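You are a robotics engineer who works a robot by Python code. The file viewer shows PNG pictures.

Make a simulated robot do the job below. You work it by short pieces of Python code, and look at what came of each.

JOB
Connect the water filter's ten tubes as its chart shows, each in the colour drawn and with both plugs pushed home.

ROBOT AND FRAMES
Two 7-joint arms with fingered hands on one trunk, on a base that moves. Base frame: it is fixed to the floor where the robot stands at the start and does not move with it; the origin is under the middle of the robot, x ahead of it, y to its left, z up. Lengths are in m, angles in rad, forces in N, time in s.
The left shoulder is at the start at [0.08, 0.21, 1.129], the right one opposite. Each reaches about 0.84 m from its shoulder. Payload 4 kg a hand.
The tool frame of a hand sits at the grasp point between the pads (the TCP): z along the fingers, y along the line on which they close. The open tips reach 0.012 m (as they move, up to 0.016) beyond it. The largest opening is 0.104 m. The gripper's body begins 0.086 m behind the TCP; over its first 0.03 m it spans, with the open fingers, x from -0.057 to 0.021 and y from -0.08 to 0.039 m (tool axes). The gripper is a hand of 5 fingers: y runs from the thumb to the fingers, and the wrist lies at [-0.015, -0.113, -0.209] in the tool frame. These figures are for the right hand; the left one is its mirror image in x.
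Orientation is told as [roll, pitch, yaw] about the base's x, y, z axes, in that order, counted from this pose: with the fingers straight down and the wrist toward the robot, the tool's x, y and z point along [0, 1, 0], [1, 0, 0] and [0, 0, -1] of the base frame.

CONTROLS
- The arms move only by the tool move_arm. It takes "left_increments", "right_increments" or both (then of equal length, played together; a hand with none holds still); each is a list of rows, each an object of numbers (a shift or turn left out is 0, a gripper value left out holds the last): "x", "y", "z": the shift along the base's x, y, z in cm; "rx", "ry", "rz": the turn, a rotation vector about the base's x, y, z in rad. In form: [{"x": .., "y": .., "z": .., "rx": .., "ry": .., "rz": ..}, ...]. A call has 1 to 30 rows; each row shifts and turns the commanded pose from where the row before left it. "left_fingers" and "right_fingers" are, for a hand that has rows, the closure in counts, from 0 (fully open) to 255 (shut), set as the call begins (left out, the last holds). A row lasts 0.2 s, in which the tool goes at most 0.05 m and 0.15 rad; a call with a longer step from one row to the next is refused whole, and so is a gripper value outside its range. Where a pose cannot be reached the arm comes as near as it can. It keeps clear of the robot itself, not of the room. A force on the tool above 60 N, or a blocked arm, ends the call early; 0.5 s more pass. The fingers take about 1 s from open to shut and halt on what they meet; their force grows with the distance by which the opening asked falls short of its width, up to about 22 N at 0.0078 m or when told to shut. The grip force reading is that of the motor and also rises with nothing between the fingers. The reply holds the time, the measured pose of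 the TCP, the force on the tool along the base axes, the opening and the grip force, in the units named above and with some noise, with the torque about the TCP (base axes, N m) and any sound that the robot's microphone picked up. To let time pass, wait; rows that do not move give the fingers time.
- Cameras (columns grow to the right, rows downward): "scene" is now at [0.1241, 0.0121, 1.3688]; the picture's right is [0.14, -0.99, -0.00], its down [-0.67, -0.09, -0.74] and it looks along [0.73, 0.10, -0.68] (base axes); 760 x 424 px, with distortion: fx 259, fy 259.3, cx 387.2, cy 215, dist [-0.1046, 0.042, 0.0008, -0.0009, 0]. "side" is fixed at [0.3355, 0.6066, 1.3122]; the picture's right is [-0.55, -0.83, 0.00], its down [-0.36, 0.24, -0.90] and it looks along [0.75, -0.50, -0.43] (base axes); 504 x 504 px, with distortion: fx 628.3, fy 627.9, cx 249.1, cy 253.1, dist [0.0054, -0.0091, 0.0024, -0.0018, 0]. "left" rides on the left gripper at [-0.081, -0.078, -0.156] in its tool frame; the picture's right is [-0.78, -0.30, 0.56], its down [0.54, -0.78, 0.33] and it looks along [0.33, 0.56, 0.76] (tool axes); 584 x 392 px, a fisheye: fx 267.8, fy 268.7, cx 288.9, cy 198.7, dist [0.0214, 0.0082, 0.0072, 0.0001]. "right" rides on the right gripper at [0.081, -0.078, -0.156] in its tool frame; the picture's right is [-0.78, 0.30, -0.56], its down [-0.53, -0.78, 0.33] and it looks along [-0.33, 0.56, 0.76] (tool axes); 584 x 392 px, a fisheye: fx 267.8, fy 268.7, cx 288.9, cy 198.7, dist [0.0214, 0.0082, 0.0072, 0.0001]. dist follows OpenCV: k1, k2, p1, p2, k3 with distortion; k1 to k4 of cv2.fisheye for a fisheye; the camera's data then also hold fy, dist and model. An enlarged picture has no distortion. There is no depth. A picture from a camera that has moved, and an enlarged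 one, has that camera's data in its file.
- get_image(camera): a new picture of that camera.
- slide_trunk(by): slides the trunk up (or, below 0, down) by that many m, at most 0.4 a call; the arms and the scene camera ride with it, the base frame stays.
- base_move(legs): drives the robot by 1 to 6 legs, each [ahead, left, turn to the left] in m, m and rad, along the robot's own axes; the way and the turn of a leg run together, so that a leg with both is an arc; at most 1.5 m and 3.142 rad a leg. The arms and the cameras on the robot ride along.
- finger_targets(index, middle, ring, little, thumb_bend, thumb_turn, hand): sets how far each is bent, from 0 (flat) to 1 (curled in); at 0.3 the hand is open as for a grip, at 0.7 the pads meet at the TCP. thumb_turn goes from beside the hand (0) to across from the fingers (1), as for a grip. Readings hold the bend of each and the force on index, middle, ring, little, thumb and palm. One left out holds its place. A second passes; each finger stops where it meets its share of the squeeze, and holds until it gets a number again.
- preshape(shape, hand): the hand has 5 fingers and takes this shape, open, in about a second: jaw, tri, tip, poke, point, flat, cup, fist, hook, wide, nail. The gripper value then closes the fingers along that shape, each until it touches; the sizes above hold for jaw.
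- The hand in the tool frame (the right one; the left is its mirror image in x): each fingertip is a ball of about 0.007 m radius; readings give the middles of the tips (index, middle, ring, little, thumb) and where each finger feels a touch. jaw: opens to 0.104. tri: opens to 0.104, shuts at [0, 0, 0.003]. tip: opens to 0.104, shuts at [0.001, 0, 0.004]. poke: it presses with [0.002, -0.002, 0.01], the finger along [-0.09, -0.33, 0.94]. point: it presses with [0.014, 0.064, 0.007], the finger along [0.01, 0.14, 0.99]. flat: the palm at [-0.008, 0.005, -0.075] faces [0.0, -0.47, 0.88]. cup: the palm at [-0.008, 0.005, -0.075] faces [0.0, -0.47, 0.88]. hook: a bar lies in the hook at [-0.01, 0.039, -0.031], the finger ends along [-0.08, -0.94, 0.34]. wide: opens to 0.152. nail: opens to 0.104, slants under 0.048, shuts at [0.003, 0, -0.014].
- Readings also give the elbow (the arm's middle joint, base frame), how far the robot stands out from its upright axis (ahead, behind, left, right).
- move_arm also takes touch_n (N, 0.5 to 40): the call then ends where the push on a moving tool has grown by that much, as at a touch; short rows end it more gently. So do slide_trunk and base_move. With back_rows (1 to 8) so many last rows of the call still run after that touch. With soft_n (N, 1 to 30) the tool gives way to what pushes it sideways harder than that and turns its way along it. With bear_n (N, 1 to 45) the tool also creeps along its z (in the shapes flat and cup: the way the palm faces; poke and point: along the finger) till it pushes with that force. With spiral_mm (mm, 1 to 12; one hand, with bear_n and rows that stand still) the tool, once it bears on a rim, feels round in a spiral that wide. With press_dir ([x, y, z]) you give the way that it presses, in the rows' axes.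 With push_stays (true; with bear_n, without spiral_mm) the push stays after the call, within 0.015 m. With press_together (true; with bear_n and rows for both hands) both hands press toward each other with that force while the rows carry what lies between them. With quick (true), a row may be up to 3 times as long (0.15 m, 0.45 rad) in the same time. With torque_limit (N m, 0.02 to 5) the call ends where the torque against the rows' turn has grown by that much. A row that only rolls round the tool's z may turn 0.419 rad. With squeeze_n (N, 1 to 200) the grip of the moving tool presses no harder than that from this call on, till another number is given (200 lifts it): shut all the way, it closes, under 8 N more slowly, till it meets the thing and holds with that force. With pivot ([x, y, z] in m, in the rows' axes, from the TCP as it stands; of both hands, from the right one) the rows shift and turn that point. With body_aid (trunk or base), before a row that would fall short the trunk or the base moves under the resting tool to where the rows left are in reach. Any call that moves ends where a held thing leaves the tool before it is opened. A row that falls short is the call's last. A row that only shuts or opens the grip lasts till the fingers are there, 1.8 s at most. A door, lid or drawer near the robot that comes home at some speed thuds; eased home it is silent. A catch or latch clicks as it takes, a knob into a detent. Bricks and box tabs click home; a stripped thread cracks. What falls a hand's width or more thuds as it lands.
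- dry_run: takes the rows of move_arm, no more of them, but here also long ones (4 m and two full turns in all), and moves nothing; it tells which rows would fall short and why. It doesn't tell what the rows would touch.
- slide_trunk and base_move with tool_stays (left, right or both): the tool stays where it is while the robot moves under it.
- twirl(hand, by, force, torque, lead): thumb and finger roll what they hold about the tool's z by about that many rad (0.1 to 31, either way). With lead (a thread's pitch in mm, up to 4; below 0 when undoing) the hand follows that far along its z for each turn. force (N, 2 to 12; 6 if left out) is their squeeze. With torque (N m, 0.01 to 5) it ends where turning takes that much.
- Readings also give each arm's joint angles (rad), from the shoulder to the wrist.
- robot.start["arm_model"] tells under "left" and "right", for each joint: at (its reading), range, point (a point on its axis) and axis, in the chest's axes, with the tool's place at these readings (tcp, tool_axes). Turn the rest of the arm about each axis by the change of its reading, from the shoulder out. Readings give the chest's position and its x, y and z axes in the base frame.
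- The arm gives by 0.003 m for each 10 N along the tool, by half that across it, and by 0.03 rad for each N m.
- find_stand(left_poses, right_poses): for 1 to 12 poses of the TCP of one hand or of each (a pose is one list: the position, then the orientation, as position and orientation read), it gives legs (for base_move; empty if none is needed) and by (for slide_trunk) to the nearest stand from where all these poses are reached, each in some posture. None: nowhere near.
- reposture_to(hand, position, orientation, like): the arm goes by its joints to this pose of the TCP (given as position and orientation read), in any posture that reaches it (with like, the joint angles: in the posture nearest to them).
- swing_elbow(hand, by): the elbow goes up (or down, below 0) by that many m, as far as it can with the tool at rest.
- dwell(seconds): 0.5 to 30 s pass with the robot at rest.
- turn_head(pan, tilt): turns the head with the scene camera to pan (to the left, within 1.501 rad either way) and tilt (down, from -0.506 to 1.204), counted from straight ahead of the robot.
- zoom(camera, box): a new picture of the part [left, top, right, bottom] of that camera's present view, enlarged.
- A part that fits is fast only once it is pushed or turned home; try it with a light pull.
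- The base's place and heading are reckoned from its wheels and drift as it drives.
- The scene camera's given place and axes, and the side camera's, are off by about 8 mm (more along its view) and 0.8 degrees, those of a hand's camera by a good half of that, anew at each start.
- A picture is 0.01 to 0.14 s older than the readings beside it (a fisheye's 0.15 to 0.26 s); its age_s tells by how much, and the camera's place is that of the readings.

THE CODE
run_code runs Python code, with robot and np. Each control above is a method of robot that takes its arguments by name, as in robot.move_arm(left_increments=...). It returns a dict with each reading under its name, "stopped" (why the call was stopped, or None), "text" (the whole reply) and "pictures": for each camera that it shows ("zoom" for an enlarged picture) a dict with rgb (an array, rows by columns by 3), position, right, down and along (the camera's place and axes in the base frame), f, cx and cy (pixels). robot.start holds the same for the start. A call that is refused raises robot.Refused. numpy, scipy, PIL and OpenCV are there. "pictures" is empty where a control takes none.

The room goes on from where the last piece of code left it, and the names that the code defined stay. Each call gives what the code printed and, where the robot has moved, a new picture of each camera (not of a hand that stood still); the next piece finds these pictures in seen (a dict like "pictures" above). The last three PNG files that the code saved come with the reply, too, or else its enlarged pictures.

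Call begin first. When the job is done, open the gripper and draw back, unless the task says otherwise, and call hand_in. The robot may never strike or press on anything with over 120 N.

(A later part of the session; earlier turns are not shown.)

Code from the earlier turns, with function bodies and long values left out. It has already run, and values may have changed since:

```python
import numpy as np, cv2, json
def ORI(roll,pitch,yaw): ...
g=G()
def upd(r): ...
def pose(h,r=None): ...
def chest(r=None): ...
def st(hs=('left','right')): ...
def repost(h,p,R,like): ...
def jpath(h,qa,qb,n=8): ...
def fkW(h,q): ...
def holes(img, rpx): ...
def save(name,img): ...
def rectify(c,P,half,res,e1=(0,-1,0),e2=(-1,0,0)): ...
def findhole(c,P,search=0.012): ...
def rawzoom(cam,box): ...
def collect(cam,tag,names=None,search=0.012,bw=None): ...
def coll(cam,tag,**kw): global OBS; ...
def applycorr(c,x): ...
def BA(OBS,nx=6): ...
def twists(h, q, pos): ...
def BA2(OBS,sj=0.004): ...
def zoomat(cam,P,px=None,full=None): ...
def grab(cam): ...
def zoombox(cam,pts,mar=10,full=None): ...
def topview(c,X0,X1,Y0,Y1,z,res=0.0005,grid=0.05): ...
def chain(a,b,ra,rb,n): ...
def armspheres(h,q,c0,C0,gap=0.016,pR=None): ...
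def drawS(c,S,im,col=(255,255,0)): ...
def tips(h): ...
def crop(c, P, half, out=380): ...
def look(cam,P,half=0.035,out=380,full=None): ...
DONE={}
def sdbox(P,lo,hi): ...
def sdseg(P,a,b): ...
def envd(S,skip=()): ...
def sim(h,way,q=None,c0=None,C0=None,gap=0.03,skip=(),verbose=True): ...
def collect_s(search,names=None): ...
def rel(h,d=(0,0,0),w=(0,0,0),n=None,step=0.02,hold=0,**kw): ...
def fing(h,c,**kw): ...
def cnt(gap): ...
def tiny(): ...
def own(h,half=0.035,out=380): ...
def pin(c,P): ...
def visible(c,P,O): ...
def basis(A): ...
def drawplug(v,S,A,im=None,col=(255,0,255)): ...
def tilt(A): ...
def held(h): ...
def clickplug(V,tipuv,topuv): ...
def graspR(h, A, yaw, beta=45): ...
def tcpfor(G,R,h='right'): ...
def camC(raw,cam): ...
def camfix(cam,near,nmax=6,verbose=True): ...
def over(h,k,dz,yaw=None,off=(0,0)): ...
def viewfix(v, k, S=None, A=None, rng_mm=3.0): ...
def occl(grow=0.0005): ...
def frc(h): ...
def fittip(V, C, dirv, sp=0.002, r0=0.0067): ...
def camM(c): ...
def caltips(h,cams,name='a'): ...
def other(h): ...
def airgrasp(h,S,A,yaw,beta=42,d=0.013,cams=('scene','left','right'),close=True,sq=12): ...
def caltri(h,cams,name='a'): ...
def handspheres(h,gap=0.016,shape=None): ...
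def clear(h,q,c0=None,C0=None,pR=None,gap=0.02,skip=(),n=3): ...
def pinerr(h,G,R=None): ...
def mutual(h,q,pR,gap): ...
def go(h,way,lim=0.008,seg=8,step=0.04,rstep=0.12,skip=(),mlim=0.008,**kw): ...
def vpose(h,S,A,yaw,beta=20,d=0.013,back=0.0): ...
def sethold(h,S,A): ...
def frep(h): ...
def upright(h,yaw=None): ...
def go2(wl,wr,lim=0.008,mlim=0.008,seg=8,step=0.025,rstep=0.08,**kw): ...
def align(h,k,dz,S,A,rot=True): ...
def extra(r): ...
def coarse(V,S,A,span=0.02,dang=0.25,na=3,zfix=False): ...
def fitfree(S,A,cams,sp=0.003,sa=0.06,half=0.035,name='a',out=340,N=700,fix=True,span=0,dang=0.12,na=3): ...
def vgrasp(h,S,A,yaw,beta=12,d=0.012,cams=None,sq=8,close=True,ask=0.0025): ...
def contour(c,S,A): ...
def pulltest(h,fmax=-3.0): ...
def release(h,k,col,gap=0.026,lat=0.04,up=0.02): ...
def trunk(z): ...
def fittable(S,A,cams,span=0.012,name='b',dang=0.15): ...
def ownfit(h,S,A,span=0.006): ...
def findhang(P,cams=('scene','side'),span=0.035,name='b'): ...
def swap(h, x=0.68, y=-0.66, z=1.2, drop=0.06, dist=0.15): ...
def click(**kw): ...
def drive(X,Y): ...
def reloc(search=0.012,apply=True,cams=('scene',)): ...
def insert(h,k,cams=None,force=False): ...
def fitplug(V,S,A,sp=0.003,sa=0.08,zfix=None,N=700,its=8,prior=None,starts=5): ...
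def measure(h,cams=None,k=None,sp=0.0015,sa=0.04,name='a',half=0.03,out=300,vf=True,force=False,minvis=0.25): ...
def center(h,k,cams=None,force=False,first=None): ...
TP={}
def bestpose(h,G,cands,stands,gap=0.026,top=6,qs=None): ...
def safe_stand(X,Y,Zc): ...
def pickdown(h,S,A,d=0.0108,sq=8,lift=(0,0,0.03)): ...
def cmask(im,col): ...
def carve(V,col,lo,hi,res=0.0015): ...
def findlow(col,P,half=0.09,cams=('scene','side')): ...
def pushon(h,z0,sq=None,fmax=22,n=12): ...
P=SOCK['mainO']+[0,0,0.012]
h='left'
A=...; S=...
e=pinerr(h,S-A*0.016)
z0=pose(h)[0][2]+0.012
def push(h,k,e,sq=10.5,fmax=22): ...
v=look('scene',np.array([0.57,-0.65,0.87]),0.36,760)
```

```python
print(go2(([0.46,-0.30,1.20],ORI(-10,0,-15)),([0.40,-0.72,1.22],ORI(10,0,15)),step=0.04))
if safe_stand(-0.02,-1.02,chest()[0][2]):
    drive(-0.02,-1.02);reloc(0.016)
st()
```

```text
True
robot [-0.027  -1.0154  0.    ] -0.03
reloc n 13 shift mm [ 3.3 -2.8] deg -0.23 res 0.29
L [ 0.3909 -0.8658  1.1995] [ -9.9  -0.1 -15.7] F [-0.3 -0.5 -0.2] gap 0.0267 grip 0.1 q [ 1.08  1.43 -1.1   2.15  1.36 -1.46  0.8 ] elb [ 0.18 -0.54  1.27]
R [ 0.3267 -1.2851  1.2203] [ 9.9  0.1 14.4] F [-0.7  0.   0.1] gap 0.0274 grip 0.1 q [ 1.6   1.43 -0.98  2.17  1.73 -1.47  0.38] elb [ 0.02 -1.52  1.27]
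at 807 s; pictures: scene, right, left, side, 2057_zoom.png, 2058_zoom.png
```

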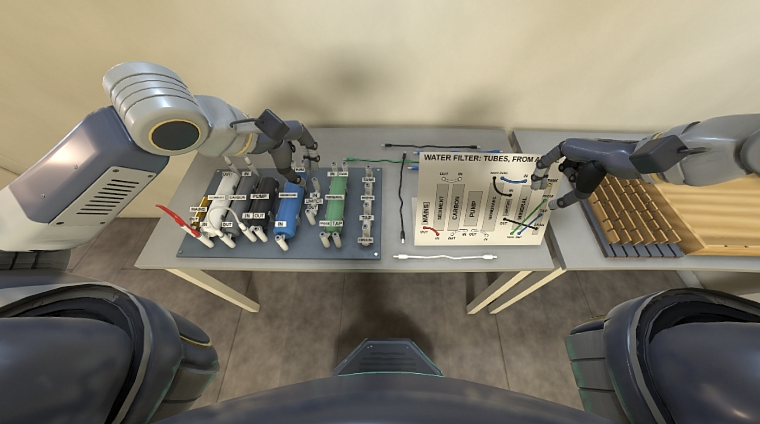

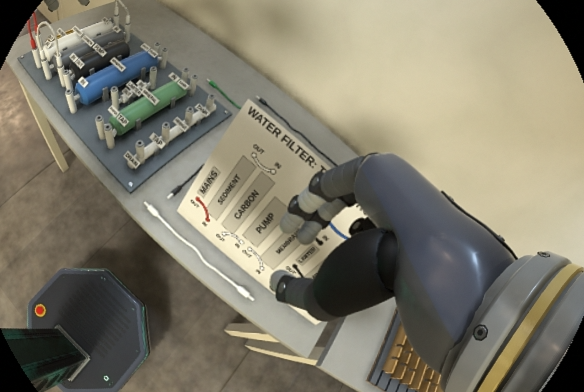

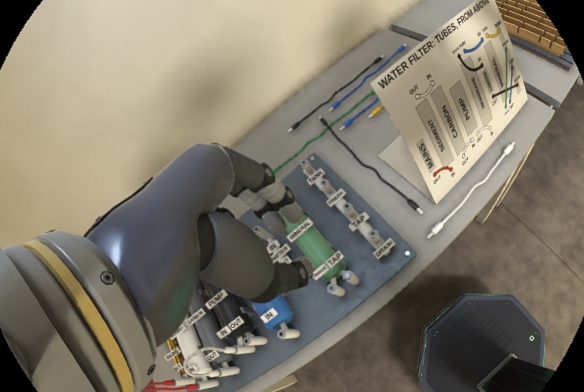

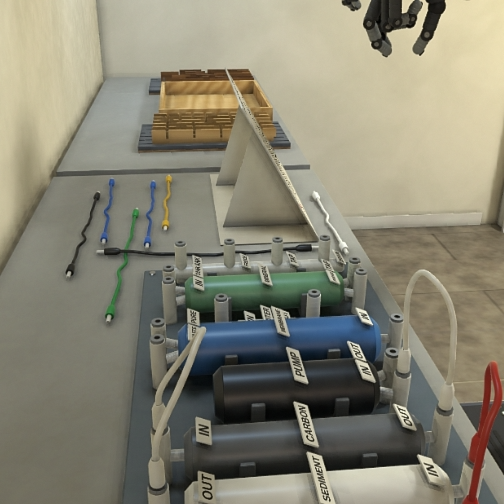

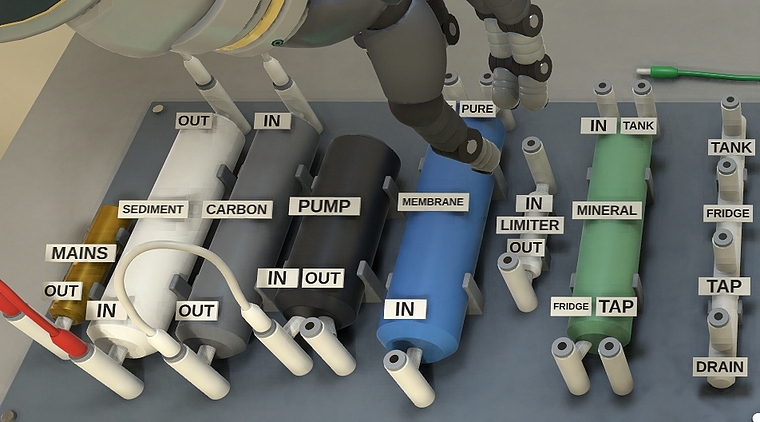

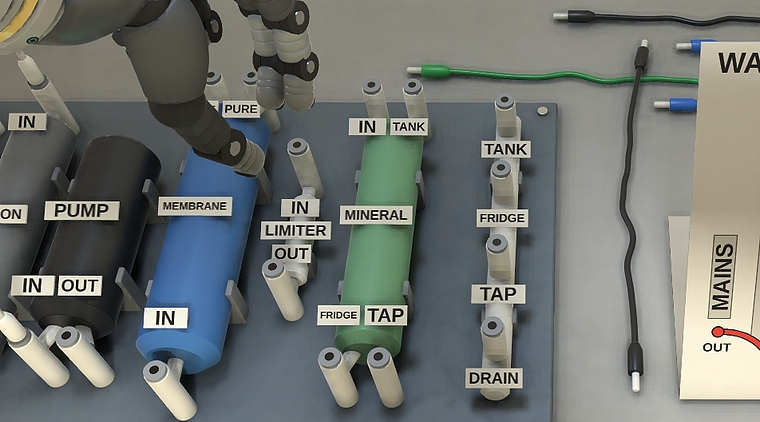

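```python
p=click(scene=(399,257),left=(434,231),right=(152,207))
S,A=fittable(p+[0,0.008,0],[0,1,0],['scene','left','right'],span=0.016,dang=0.25,name='a');TP['w3']=(S,A)
p=click(scene=(402,237),left=(414,206),right=(177,190))
S,A=fittable(p+[-0.008,0,0],[-1,0,0],['scene','left','right'],span=0.016,dang=0.25,name='b');TP['k2']=(S,A)
v=look('left',np.array([0.50,-1.32,0.93]),0.2,900);save('c',v['rgb'])
```

```text
click [ 0.3962 -1.0543  0.8038] [0.003, 0.0026, 0.005]
table plug [ 0.3927 -1.0509  0.8097] moved [-3.5 -4.5  0.7] [0.013 1.    0.01 ] [59.2, 59.6, 60.2]
click [ 0.466  -1.0657  0.8065] [0.0035, 0.0016, 0.0038]
table plug [ 0.4543 -1.0662  0.8093] moved [-3.7 -0.6  0.3] [-0.999  0.015  0.041] [60.8, 52.9, 54.0]
at 807 s; pictures: a.png, b.png, c.png
```

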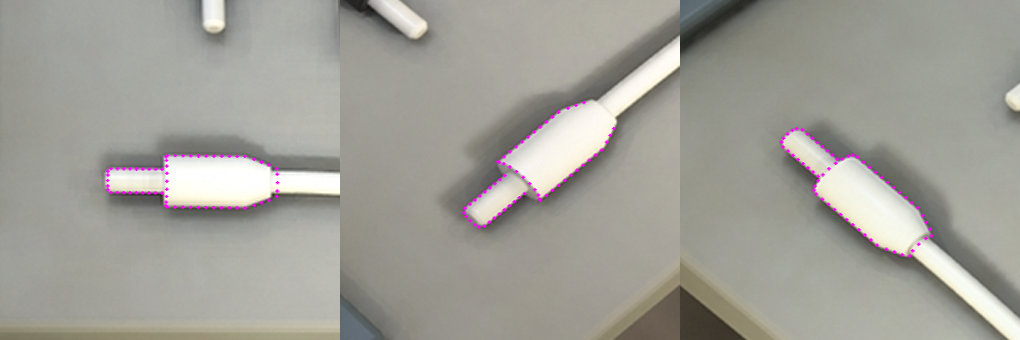

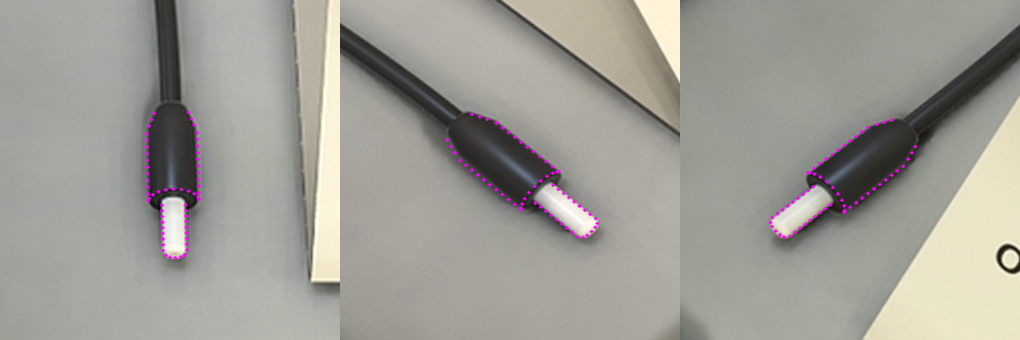

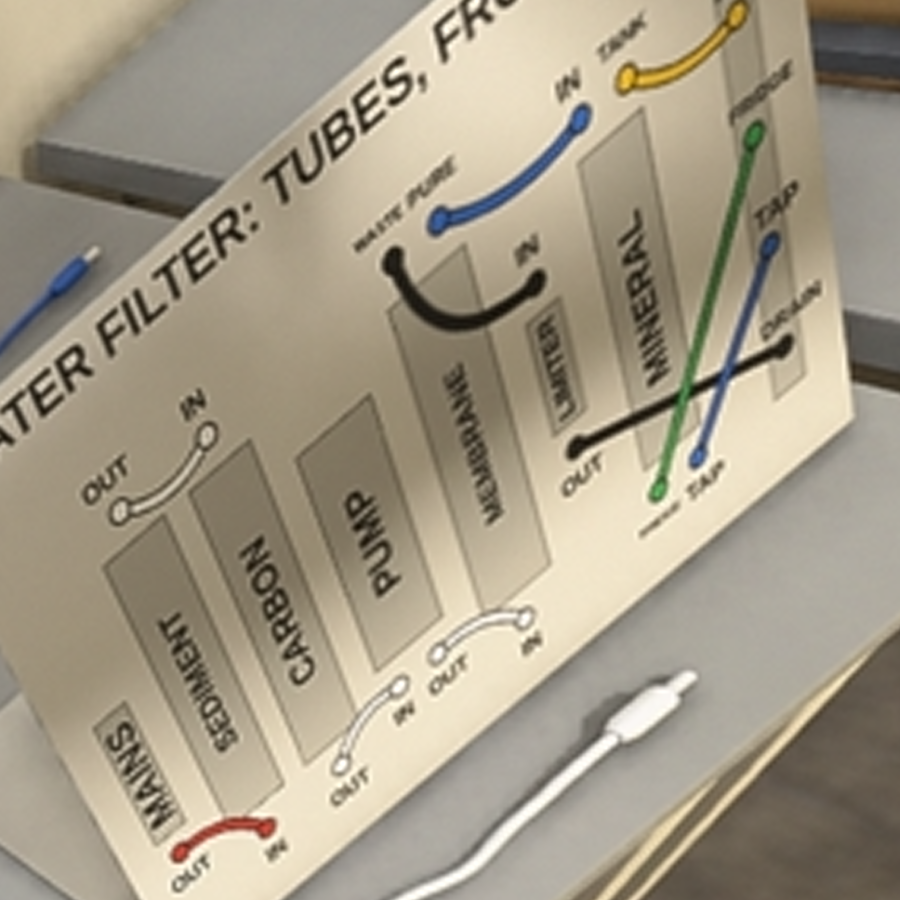

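```python
S,A=TP['w3'];G=S-A*0.0108;R=ORI(0,0,0)
way=[(tcpfor(G+[0,0,0.15],R,'left'),R),(tcpfor(G+[0,0,0.02],R,'left'),R)]
q=sim('left',way+[(tcpfor(G,R,'left'),R),([0.40,-1.07,1.0],R),([0.42,-1.0,1.22],R)])
fing('left',cnt(0.028))
print(go('left',way))
S,A=fittable(S,A,['scene','left','right'],span=0.004,name='a');pinerr('left',S-A*0.0108);st()
```

```text
l [ 0.395 -1.061  0.963] ok [ 0.15  1.09 -1.75  1.72  0.43 -1.54  1.68] elb [ 0.32 -0.75  1.19] [('tips-chart', 0.086), ('hand-chart', 0.091), ('hand-fin', 0.102)]
l [ 0.395 -1.061  0.833] ok [ 0.12  0.9  -1.92  1.41  0.23 -1.26  1.79] elb [ 0.29 -0.76  1.14] [('tips-chart', 0.033), ('hand-table', 0.036), ('hand-chart', 0.037)]
l [ 0.395 -1.061  0.813] ok [ 0.1   0.87 -1.94  1.34  0.2  -1.22  1.81] elb [ 0.29 -0.77  1.13] [('hand-table', 0.016), ('tips-chart', 0.028), ('hand-chart', 0.031)]
l [ 0.4  -1.07  1.  ] ok [ 0.11  1.16 -1.65  1.74  0.51 -1.61  1.64] elb [ 0.33 -0.76  1.2 ] [('tips-chart', 0.032), ('hand-chart', 0.036), ('hand-table', 0.036)]
l [ 0.42 -1.    1.22] ok [ 0.27  1.55 -1.13  1.87  0.98 -1.94  1.35] elb [ 0.34 -0.71  1.31] [('tips-fin', 0.105), ('tips-chart', 0.106), ('hand-fin', 0.111)]
True
left no holes
table plug [ 0.3933 -1.0502  0.8062] moved [ 0.6  0.7 -2.8] [ 0.027  0.997 -0.071] [0.0, 10.8, 37.3]
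  G-pinch in tool mm [ 0.5  1.3 24.4]
L [ 0.394  -1.0616  0.8346] [-0.1  0.1 -0.1] F [0.5 0.2 1. ] gap 0.0276 grip 0.1 q [ 0.14  0.88 -1.92  1.43  0.2  -1.28  1.78] elb [ 0.29 -0.76  1.14]
R [ 0.3265 -1.2891  1.2193] [10.1  0.  14.4] F [-0.5  0.3 -0.3] gap 0.0274 grip 0.1 q [ 1.61  1.42 -0.98  2.18  1.73 -1.47  0.38] elb [ 0.02 -1.52  1.27]
at 812 s; pictures: scene, left, side, a.png
```

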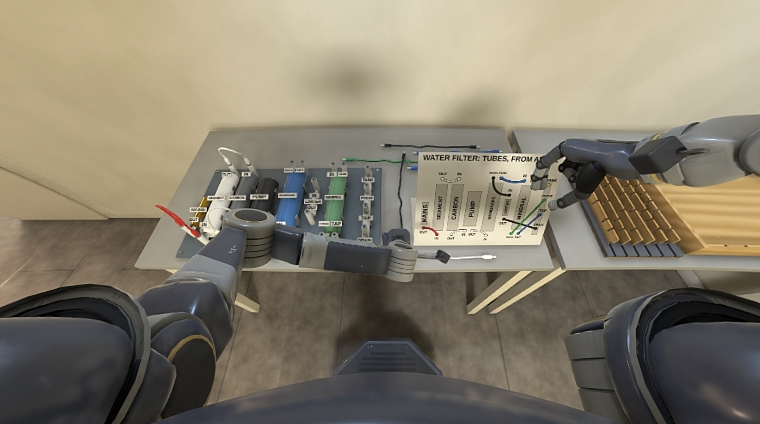

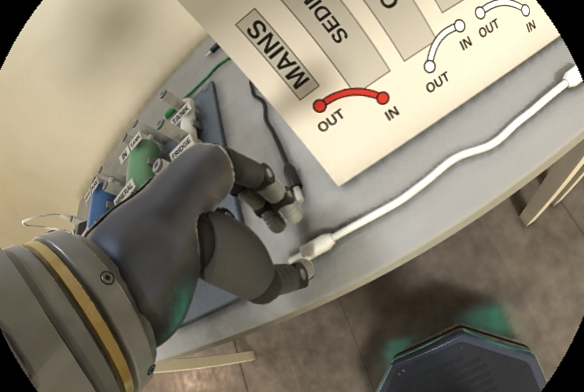

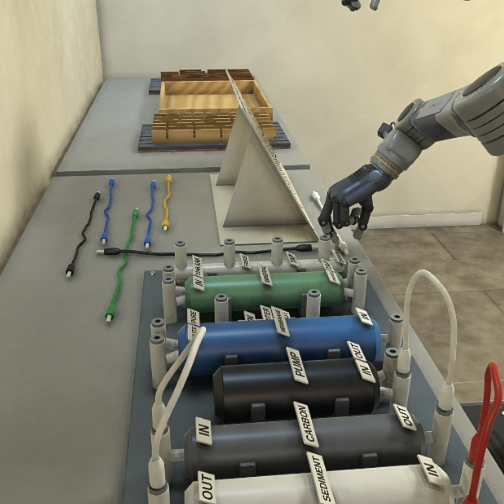

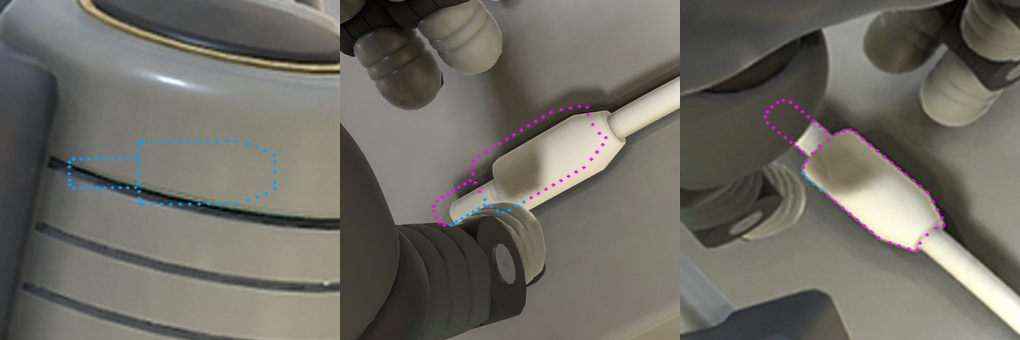

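```python
S,A=TP['w3']
ok=pickdown('left',S,A,sq=8)
if ok:
    ok=go('left',[([0.39,-1.10,1.0],None),([0.42,-1.06,1.22],None)],step=0.04)
    frep('left')
    v=look('scene',np.array([0.42,-1.12,1.0]),0.25,500);v2=look('side',np.array([0.42,-1.12,1.0]),0.25,500);save('b',np.hstack([v['rgb'],v2['rgb']]))
```

```text
own fit moved [-3.8 -5.4  0. ] [35.0]
  G-pinch in tool mm [-5.6 -3.1 21.6]
STOP stopped in row 8 (left hand): the force on the tool changed by as much as was asked; the commanded pose now lies on the row's line, as far along as the tool got
  touch [ 0.3906 -1.0666  0.8124] [0.0, 0.0, 0.0, 0.0, 0.1, 0.1]
  pinch z 0.8102
  gap 0.0078 grip 8.0 [3.8, 4.3, 8.4] [[-0.0088, 0.0102, 0.0037], [0.009, 0.0094, 0.0033], [0.0001, -0.0132, 0.0028]] [0.68, 0.68, 0.99, 1.0, 0.66, 1.0]
  gap 0.0076 grip 8.1 [3.6, 4.3, 8.2] [[-0.0088, 0.0102, 0.0037], [0.009, 0.0094, 0.0033], [0.0001, -0.0132, 0.0028]] [0.68, 0.68, 1.0, 1.0, 0.66, 1.0]
  gap 0.0069 grip 7.9 [4.3, 3.6, 7.5] [[-0.0079, 0.0103, 0.0038], [0.009, 0.0094, 0.0033], [0.0001, -0.0132, 0.0028]] [0.67, 0.68, 1.0, 1.0, 0.66, 1.0]
at 825 s; pictures: scene, left, side, a.png, b.png
```

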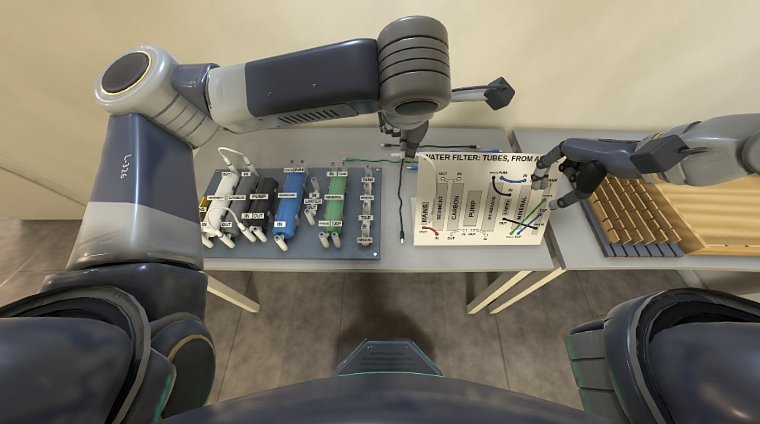

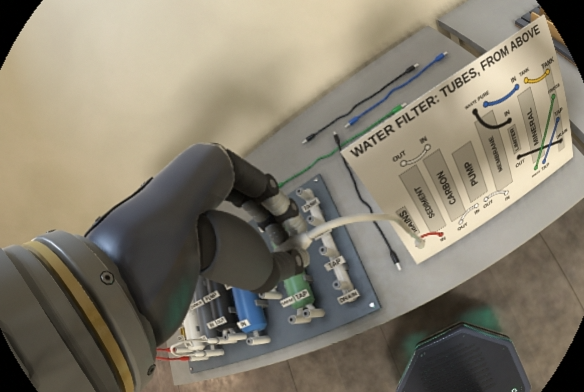

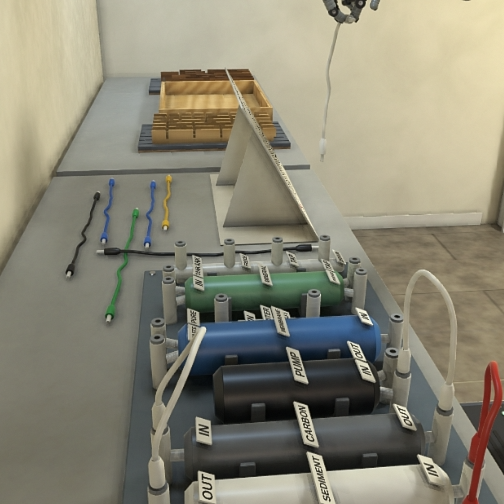

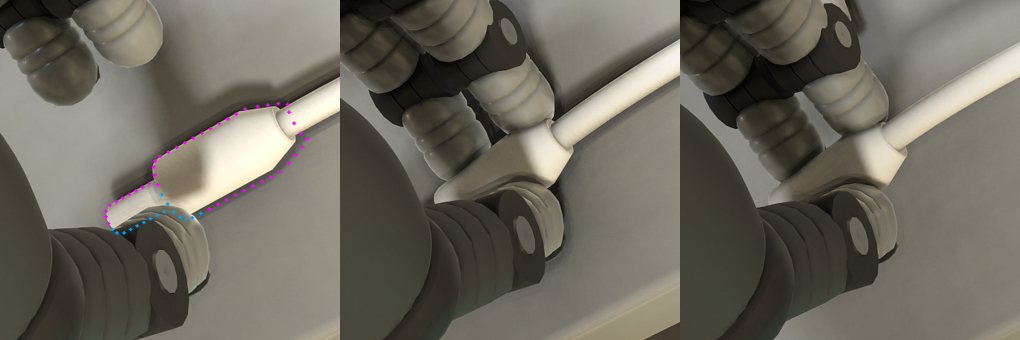

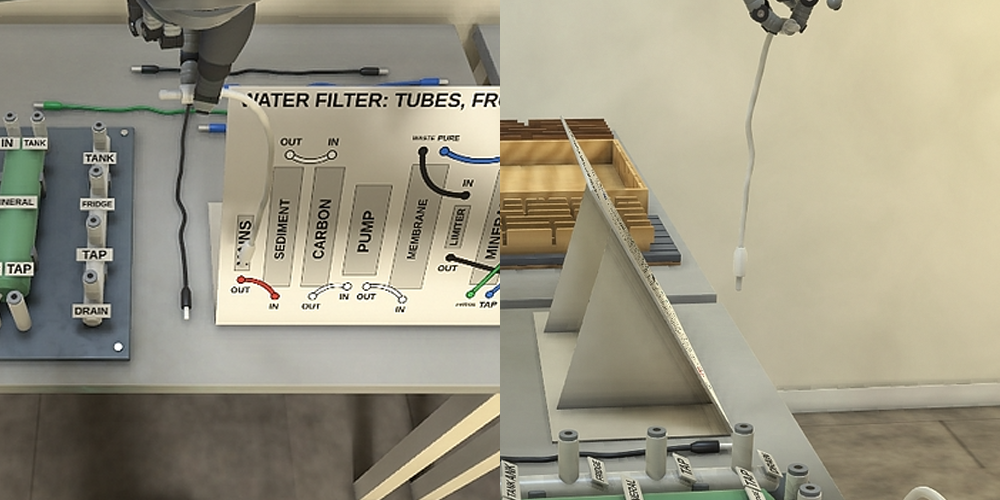

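```python
def carry(h,X=0.195,Y=-0.70,z=1.29,zc=1.36):
    c=chest()[0];sg=1 if h=='right' else -1
    trunk(zc)
    return go(h,([c[0]+0.485,c[1]-sg*0.04,z],ORI(0,0,0)),step=0.03)
ok=carry('left')
if ok and safe_stand(0.195,-0.70,chest()[0][2]):
    drive(0.195,-0.70)
    go('right',([0.63,-0.92,1.12],ORI(12,0,15)))
    reloc(0.016);upd(robot.dwell(seconds=1.5));frep('left')
    S,A=findhang(pose('left')[0]+[0,-0.08,-0.25],span=0.04);g.SA=(S,A)
st()
```

```text
robot [ 0.1956 -0.7048  0.    ] -0.42
reloc n 12 shift mm [-1.8 -0.4] deg -0.13 res 0.19
  gap 0.0081 grip 8.3 [4.5, 3.4, 7.5] [[-0.0079, 0.0103, 0.0038], [0.009, 0.0094, 0.0033], [0.0001, -0.0132, 0.0028]] [0.68, 0.68, 1.0, 1.0, 0.65, 1.0]
free [ 0.6844 -0.7558  1.0452] moved [ 0.7 -4.8  4.9] axis [-0.016 -0.03  -0.999] [24.5, 38.6] t 835.0
L [ 0.6837 -0.671   1.2903] [ 0.1 -0.1 -0.3] F [ 0.5 -0.1  0.1] gap 0.0081 grip 8.3 q [ 0.42  1.79 -1.22  1.74  1.21 -1.71  1.26] elb [ 0.54 -0.36  1.42]
R [ 0.63   -0.9202  1.12  ] [11.9 -0.1 15. ] F [ 0.4 -0.3 -0.3] gap 0.0274 grip 0.1 q [ 1.35  1.15 -1.48  2.06  1.16 -1.17  0.44] elb [ 0.31 -1.19  1.24]
at 835 s; pictures: scene, right, left, side, b.png
```

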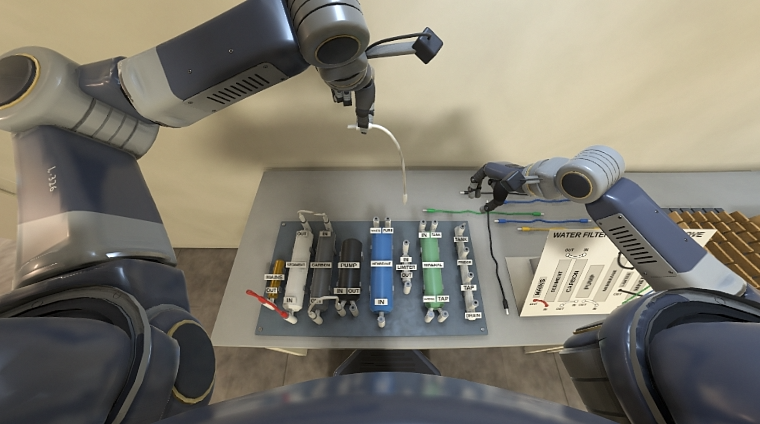

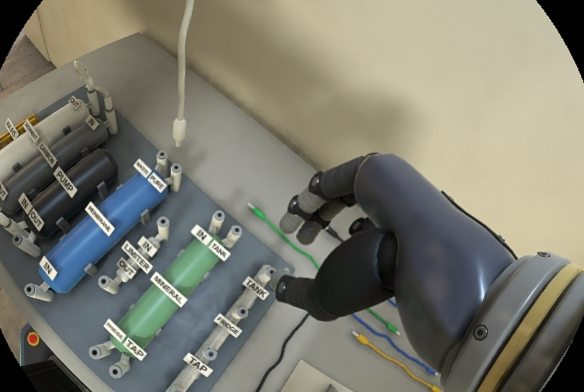

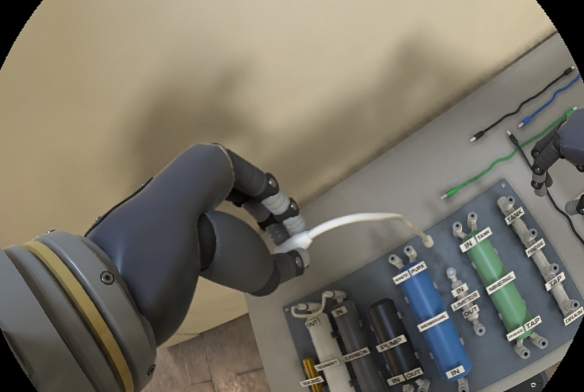

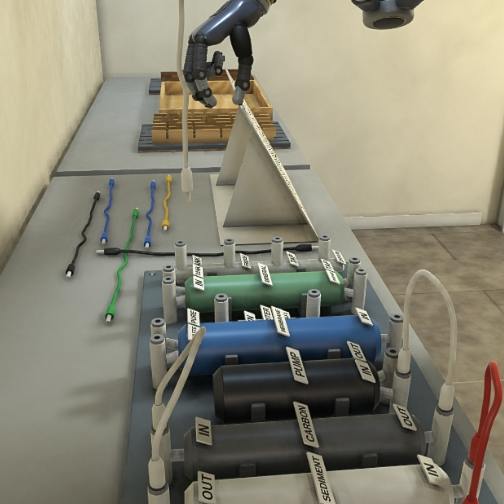

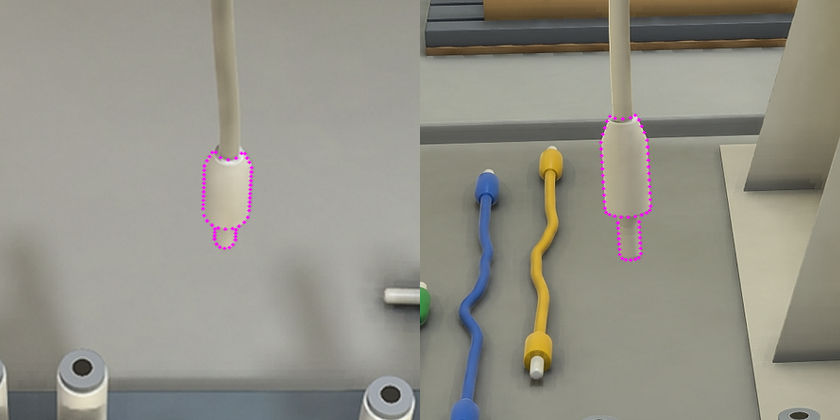

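```python
S,A=g.SA
ok=vgrasp('right',S,A,15,beta=14,d=0.014,cams=['scene','right','side']);print(ok)
P=(pose('left')[0]+pose('right')[0])/2
save('b',np.hstack([look('side',P,0.2,450)['rgb'],look('scene',P,0.2,450)['rgb']]))
```

```text
free [ 0.6844 -0.756   1.045 ] moved [-0.  -0.2 -0.1] axis [-0.014 -0.03  -0.999] [24.6, 6.3, 39.9] t 837.0
free [ 0.6854 -0.7538  1.044 ] moved [ 1.1  2.2 -1. ] axis [-0.018 -0.025 -1.   ] [16.0, 16.1, 32.0] t 838.5
  G-pinch in tool mm [ 0.9 -1.   1.4]
  gap 0.0076 grip 5.6 [3.8, 2.3, 4.1] [[0.0088, 0.0118, 0.0029], [-0.0085, 0.0067, 0.0024], [0.0005, -0.0096, 0.0026]] [0.66, 0.7, 1.0, 1.0, 0.67, 1.0]
  gap 0.0048 grip 6.6 [4.6, 2.7, 5.2] [[0.0092, 0.0114, 0.0039], [-0.0092, 0.0056, 0.0037], [0.0, -0.0101, 0.0025]] [0.66, 0.7, 1.0, 1.0, 0.68, 1.0]
right tilt [-7.1  4. ] inhand [ 2.   0.1 18.3] [-0.12 -0.08  0.99] {'scene': 22.7, 'right': 8.9, 'left': 6.9, 'side': 32.2} [ 0.6847 -0.7489  1.0271] 
True
at 843 s; pictures: scene, right, side, a.png, b.png
```

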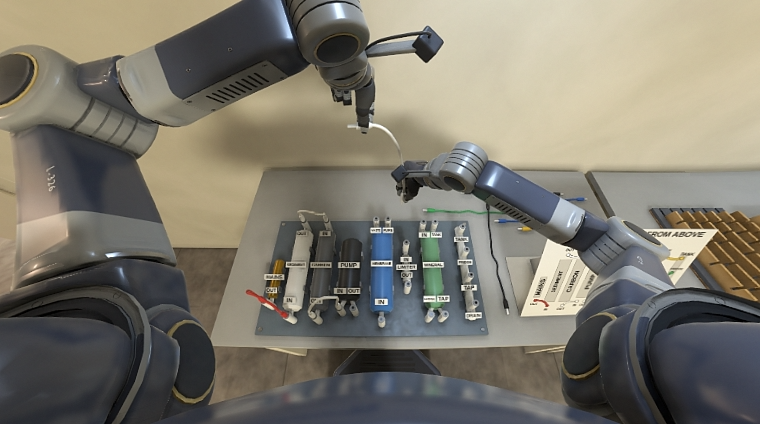

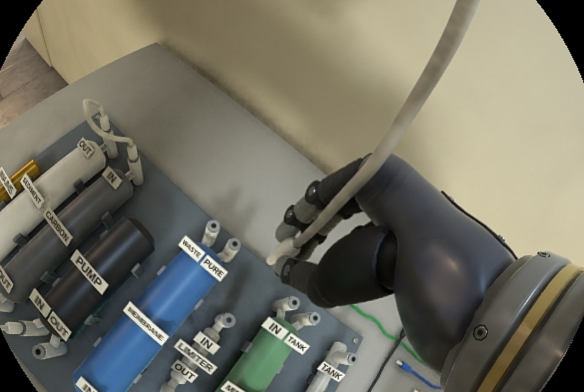

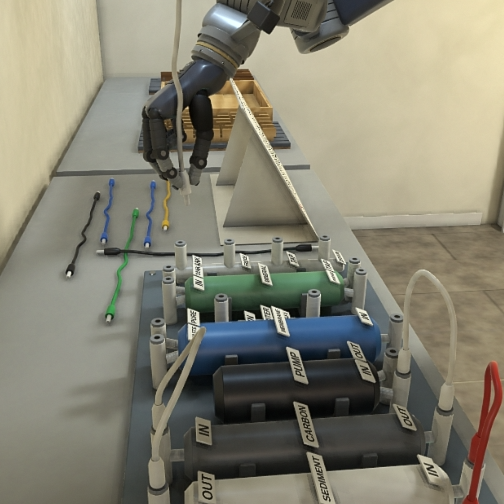

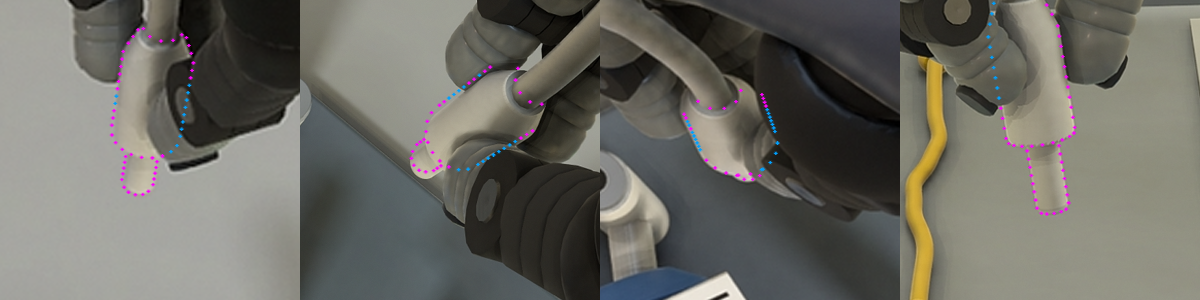

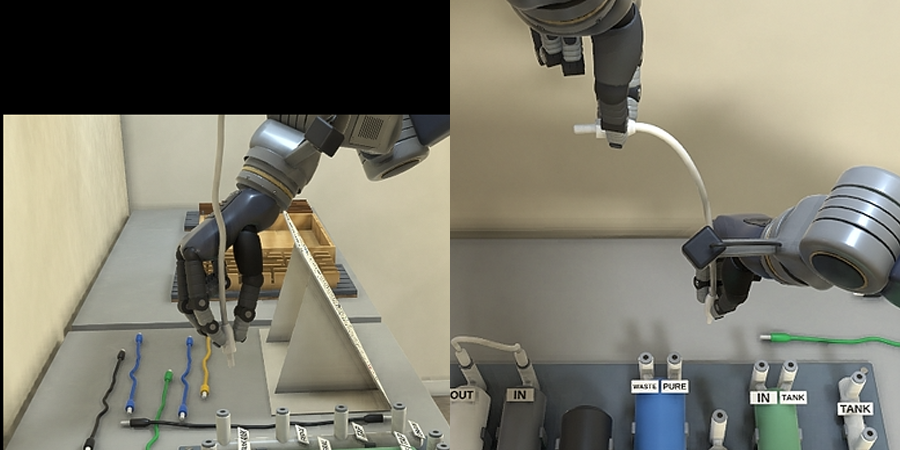

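```python
ok=swap('left',y=-0.72,z=1.22,dist=0.17);print(ok)
if ok:
    P=pose('right')[0]+[0,0.09,-0.12]
    save('c',np.hstack([look('side',P,0.2,450)['rgb'],look('scene',P,0.2,450)['rgb']]))
st()
```

```text
gap 0.0039 grip 4.4 [4.3, 2.6, 2.8] [[0.0089, 0.0145, 0.0051], [-0.0084, 0.0047, 0.0019], [0.0003, -0.0086, 0.0035]] [0.64, 0.71, 1.0, 1.0, 0.69, 1.0]
True
L [ 0.6802 -0.5519  1.1795] [-45.2   0.1  -0.2] F [ 0.7 -0.5  1. ] gap 0.0334 grip 0.1 q [ 1.31  1.01 -1.33  1.93  1.37 -1.02  0.72] elb [ 0.33 -0.25  1.2 ]
R [ 0.6812 -0.7798  1.2222] [12.   0.3 10.3] F [ 0.8 -0.1 -0.6] gap 0.0039 grip 4.4 q [ 0.65  1.38 -1.16  1.9   1.09 -1.48  0.99] elb [ 0.49 -1.12  1.3 ]
at 854 s; pictures: scene, right, left, side, c.png
```

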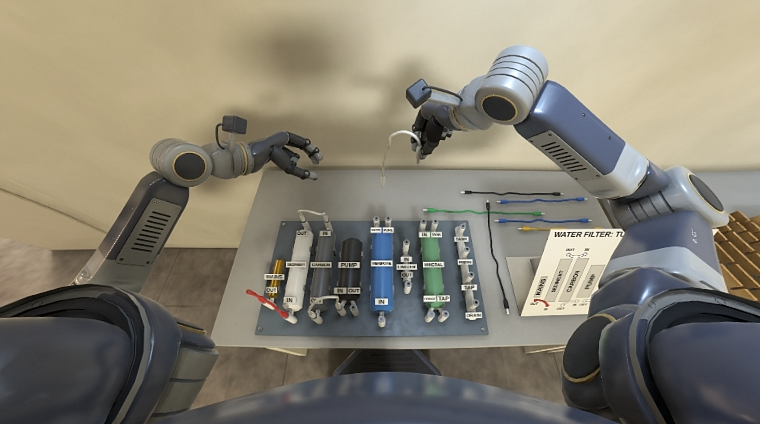

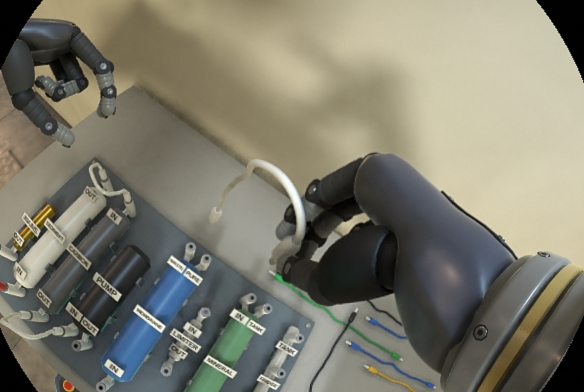

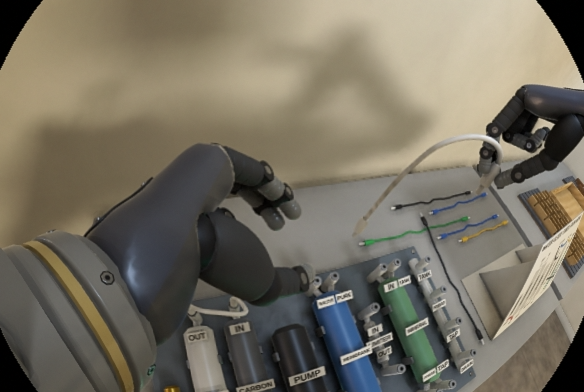

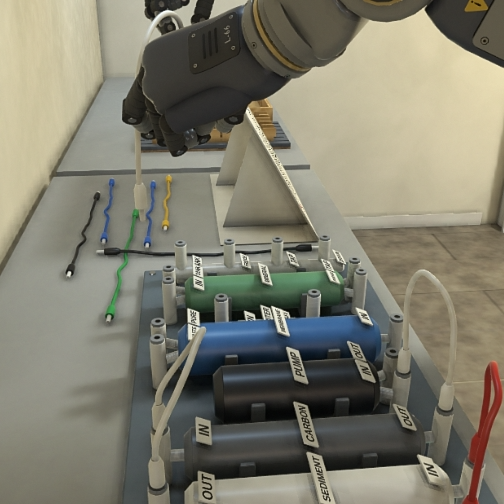

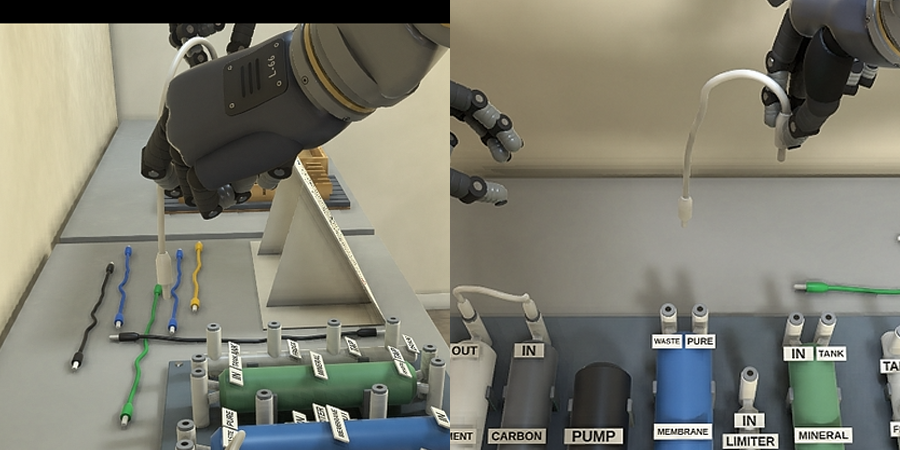

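```python
S,A=measure('right',sp=0.003,sa=0.15,name='a',force=True,cams=['scene','right','left'])
save('c',np.hstack([look(c,S,0.035,400)['rgb'] for c in ('scene','right','left')]))
p=click(scene=(382,180),side=(139,200),right=(215,215),left=(360,229))
S,A=findhang(p+[0,0,-0.008],cams=['scene','side','right','left'],span=0.01);g.SA=(S,A)
```

```text
right tilt [-6.6  0.1] inhand [ 0.9 -0.8 19.3] [-0.19 -0.11  0.98] {'scene': 32.4, 'right': 15.0, 'left': 29.7} [ 0.6776 -0.7751  1.1876] 
click [ 0.7384 -0.6967  1.0563] [0.0033, 0.0015, 0.0006, 0.0042]
free [ 0.7378 -0.6974  1.0466] moved [-0.6 -0.7 -1.6] axis [-0.018  0.04  -0.999] [21.2, 43.5, 15.8, 19.5] t 853.7
at 854 s; pictures: a.png, c.png, b.png
```

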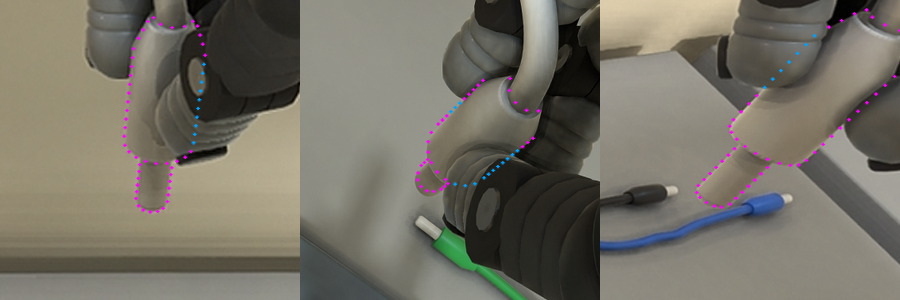

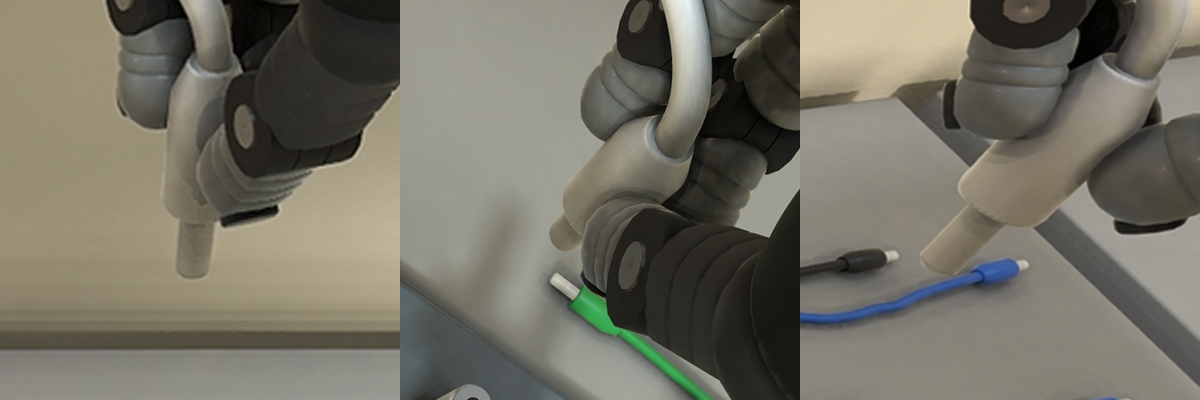

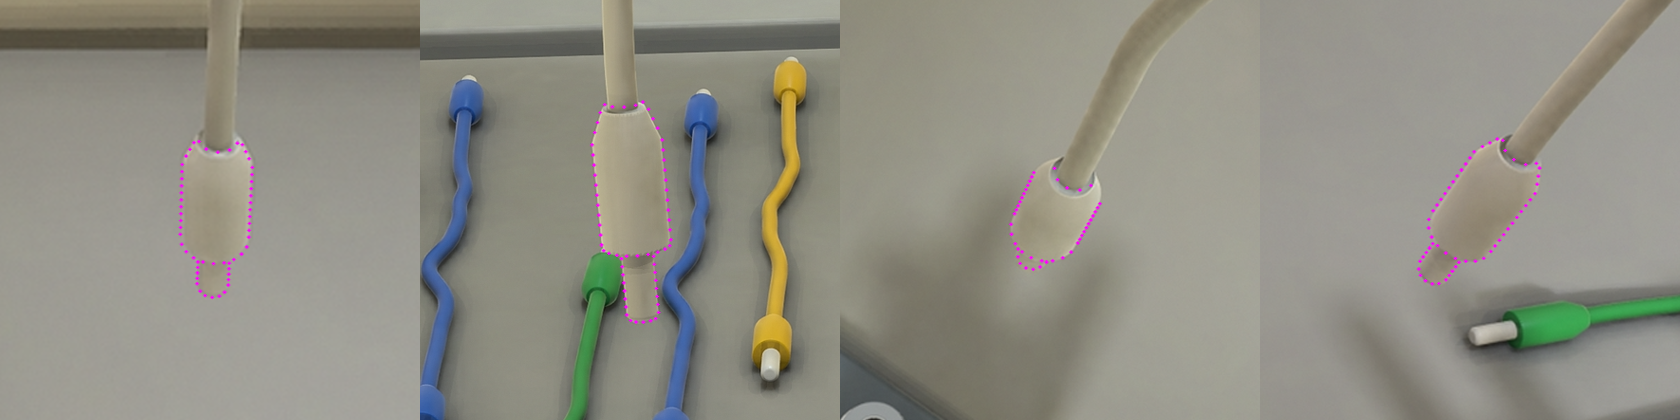

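```python
S,A=g.SA
ok=vgrasp('left',S,A,-20,beta=14,d=0.014,cams=['scene','left','side','right']);print(ok);frep('right')
P=(pose('left')[0]+pose('right')[0])/2
save('b',np.hstack([look('side',P,0.2,450)['rgb'],look('scene',P,0.2,450)['rgb']]))
```

```text
free [ 0.7379 -0.6973  1.0464] moved [ 0.1  0.2 -0.2] axis [-0.024  0.044 -0.999] [24.6, 6.6, 30.3, 2.9] t 855.6
free [ 0.7382 -0.6972  1.0435] moved [ 0.3  0.1 -2.9] axis [ 0.001  0.046 -0.999] [20.2, 16.1, 41.5, 6.9] t 857.5
  G-pinch in tool mm [-1.   0.5  3.4]
free [ 0.7376 -0.6973  1.0425] moved [-0.6 -0.2 -1. ] axis [ 0.009  0.049 -0.999] [14.9, 15.2, 40.9, 1.1] t 858.3
  G-pinch in tool mm [-0.5 -0.7  1.4]
  gap 0.0067 grip 5.7 [2.5, 2.1, 4.5] [[-0.0083, 0.0094, 0.0035], [0.0091, 0.0121, 0.0038], [0.0001, -0.01, 0.0034]] [0.68, 0.67, 0.96, 0.97, 0.68, 1.0]
  gap 0.0067 grip 5.3 [2.5, 2.2, 4.7] [[-0.0094, 0.0083, 0.0048], [0.0085, 0.0124, 0.0024], [0.0001, -0.01, 0.0034]] [0.69, 0.67, 1.0, 1.0, 0.68, 1.0]
left tilt [-1.7 -5.7] inhand [ 1.8  0.7 15. ] [0.11 0.03 0.99] {'scene': 7.9, 'left': 9.6, 'side': 26.6} [ 0.7406 -0.7015  1.0264] 
True
  gap 0.0 grip 0.0 [3.7, 2.8, 1.6] [[0.0102, 0.013, 0.005], [-0.0085, 0.0039, 0.0031], [0.0004, -0.0091, 0.0041]] [0.64, 0.71, 0.95, 0.97, 0.7, 1.0]
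at 862 s; pictures: scene, right, left, side, a.png, b.png
```

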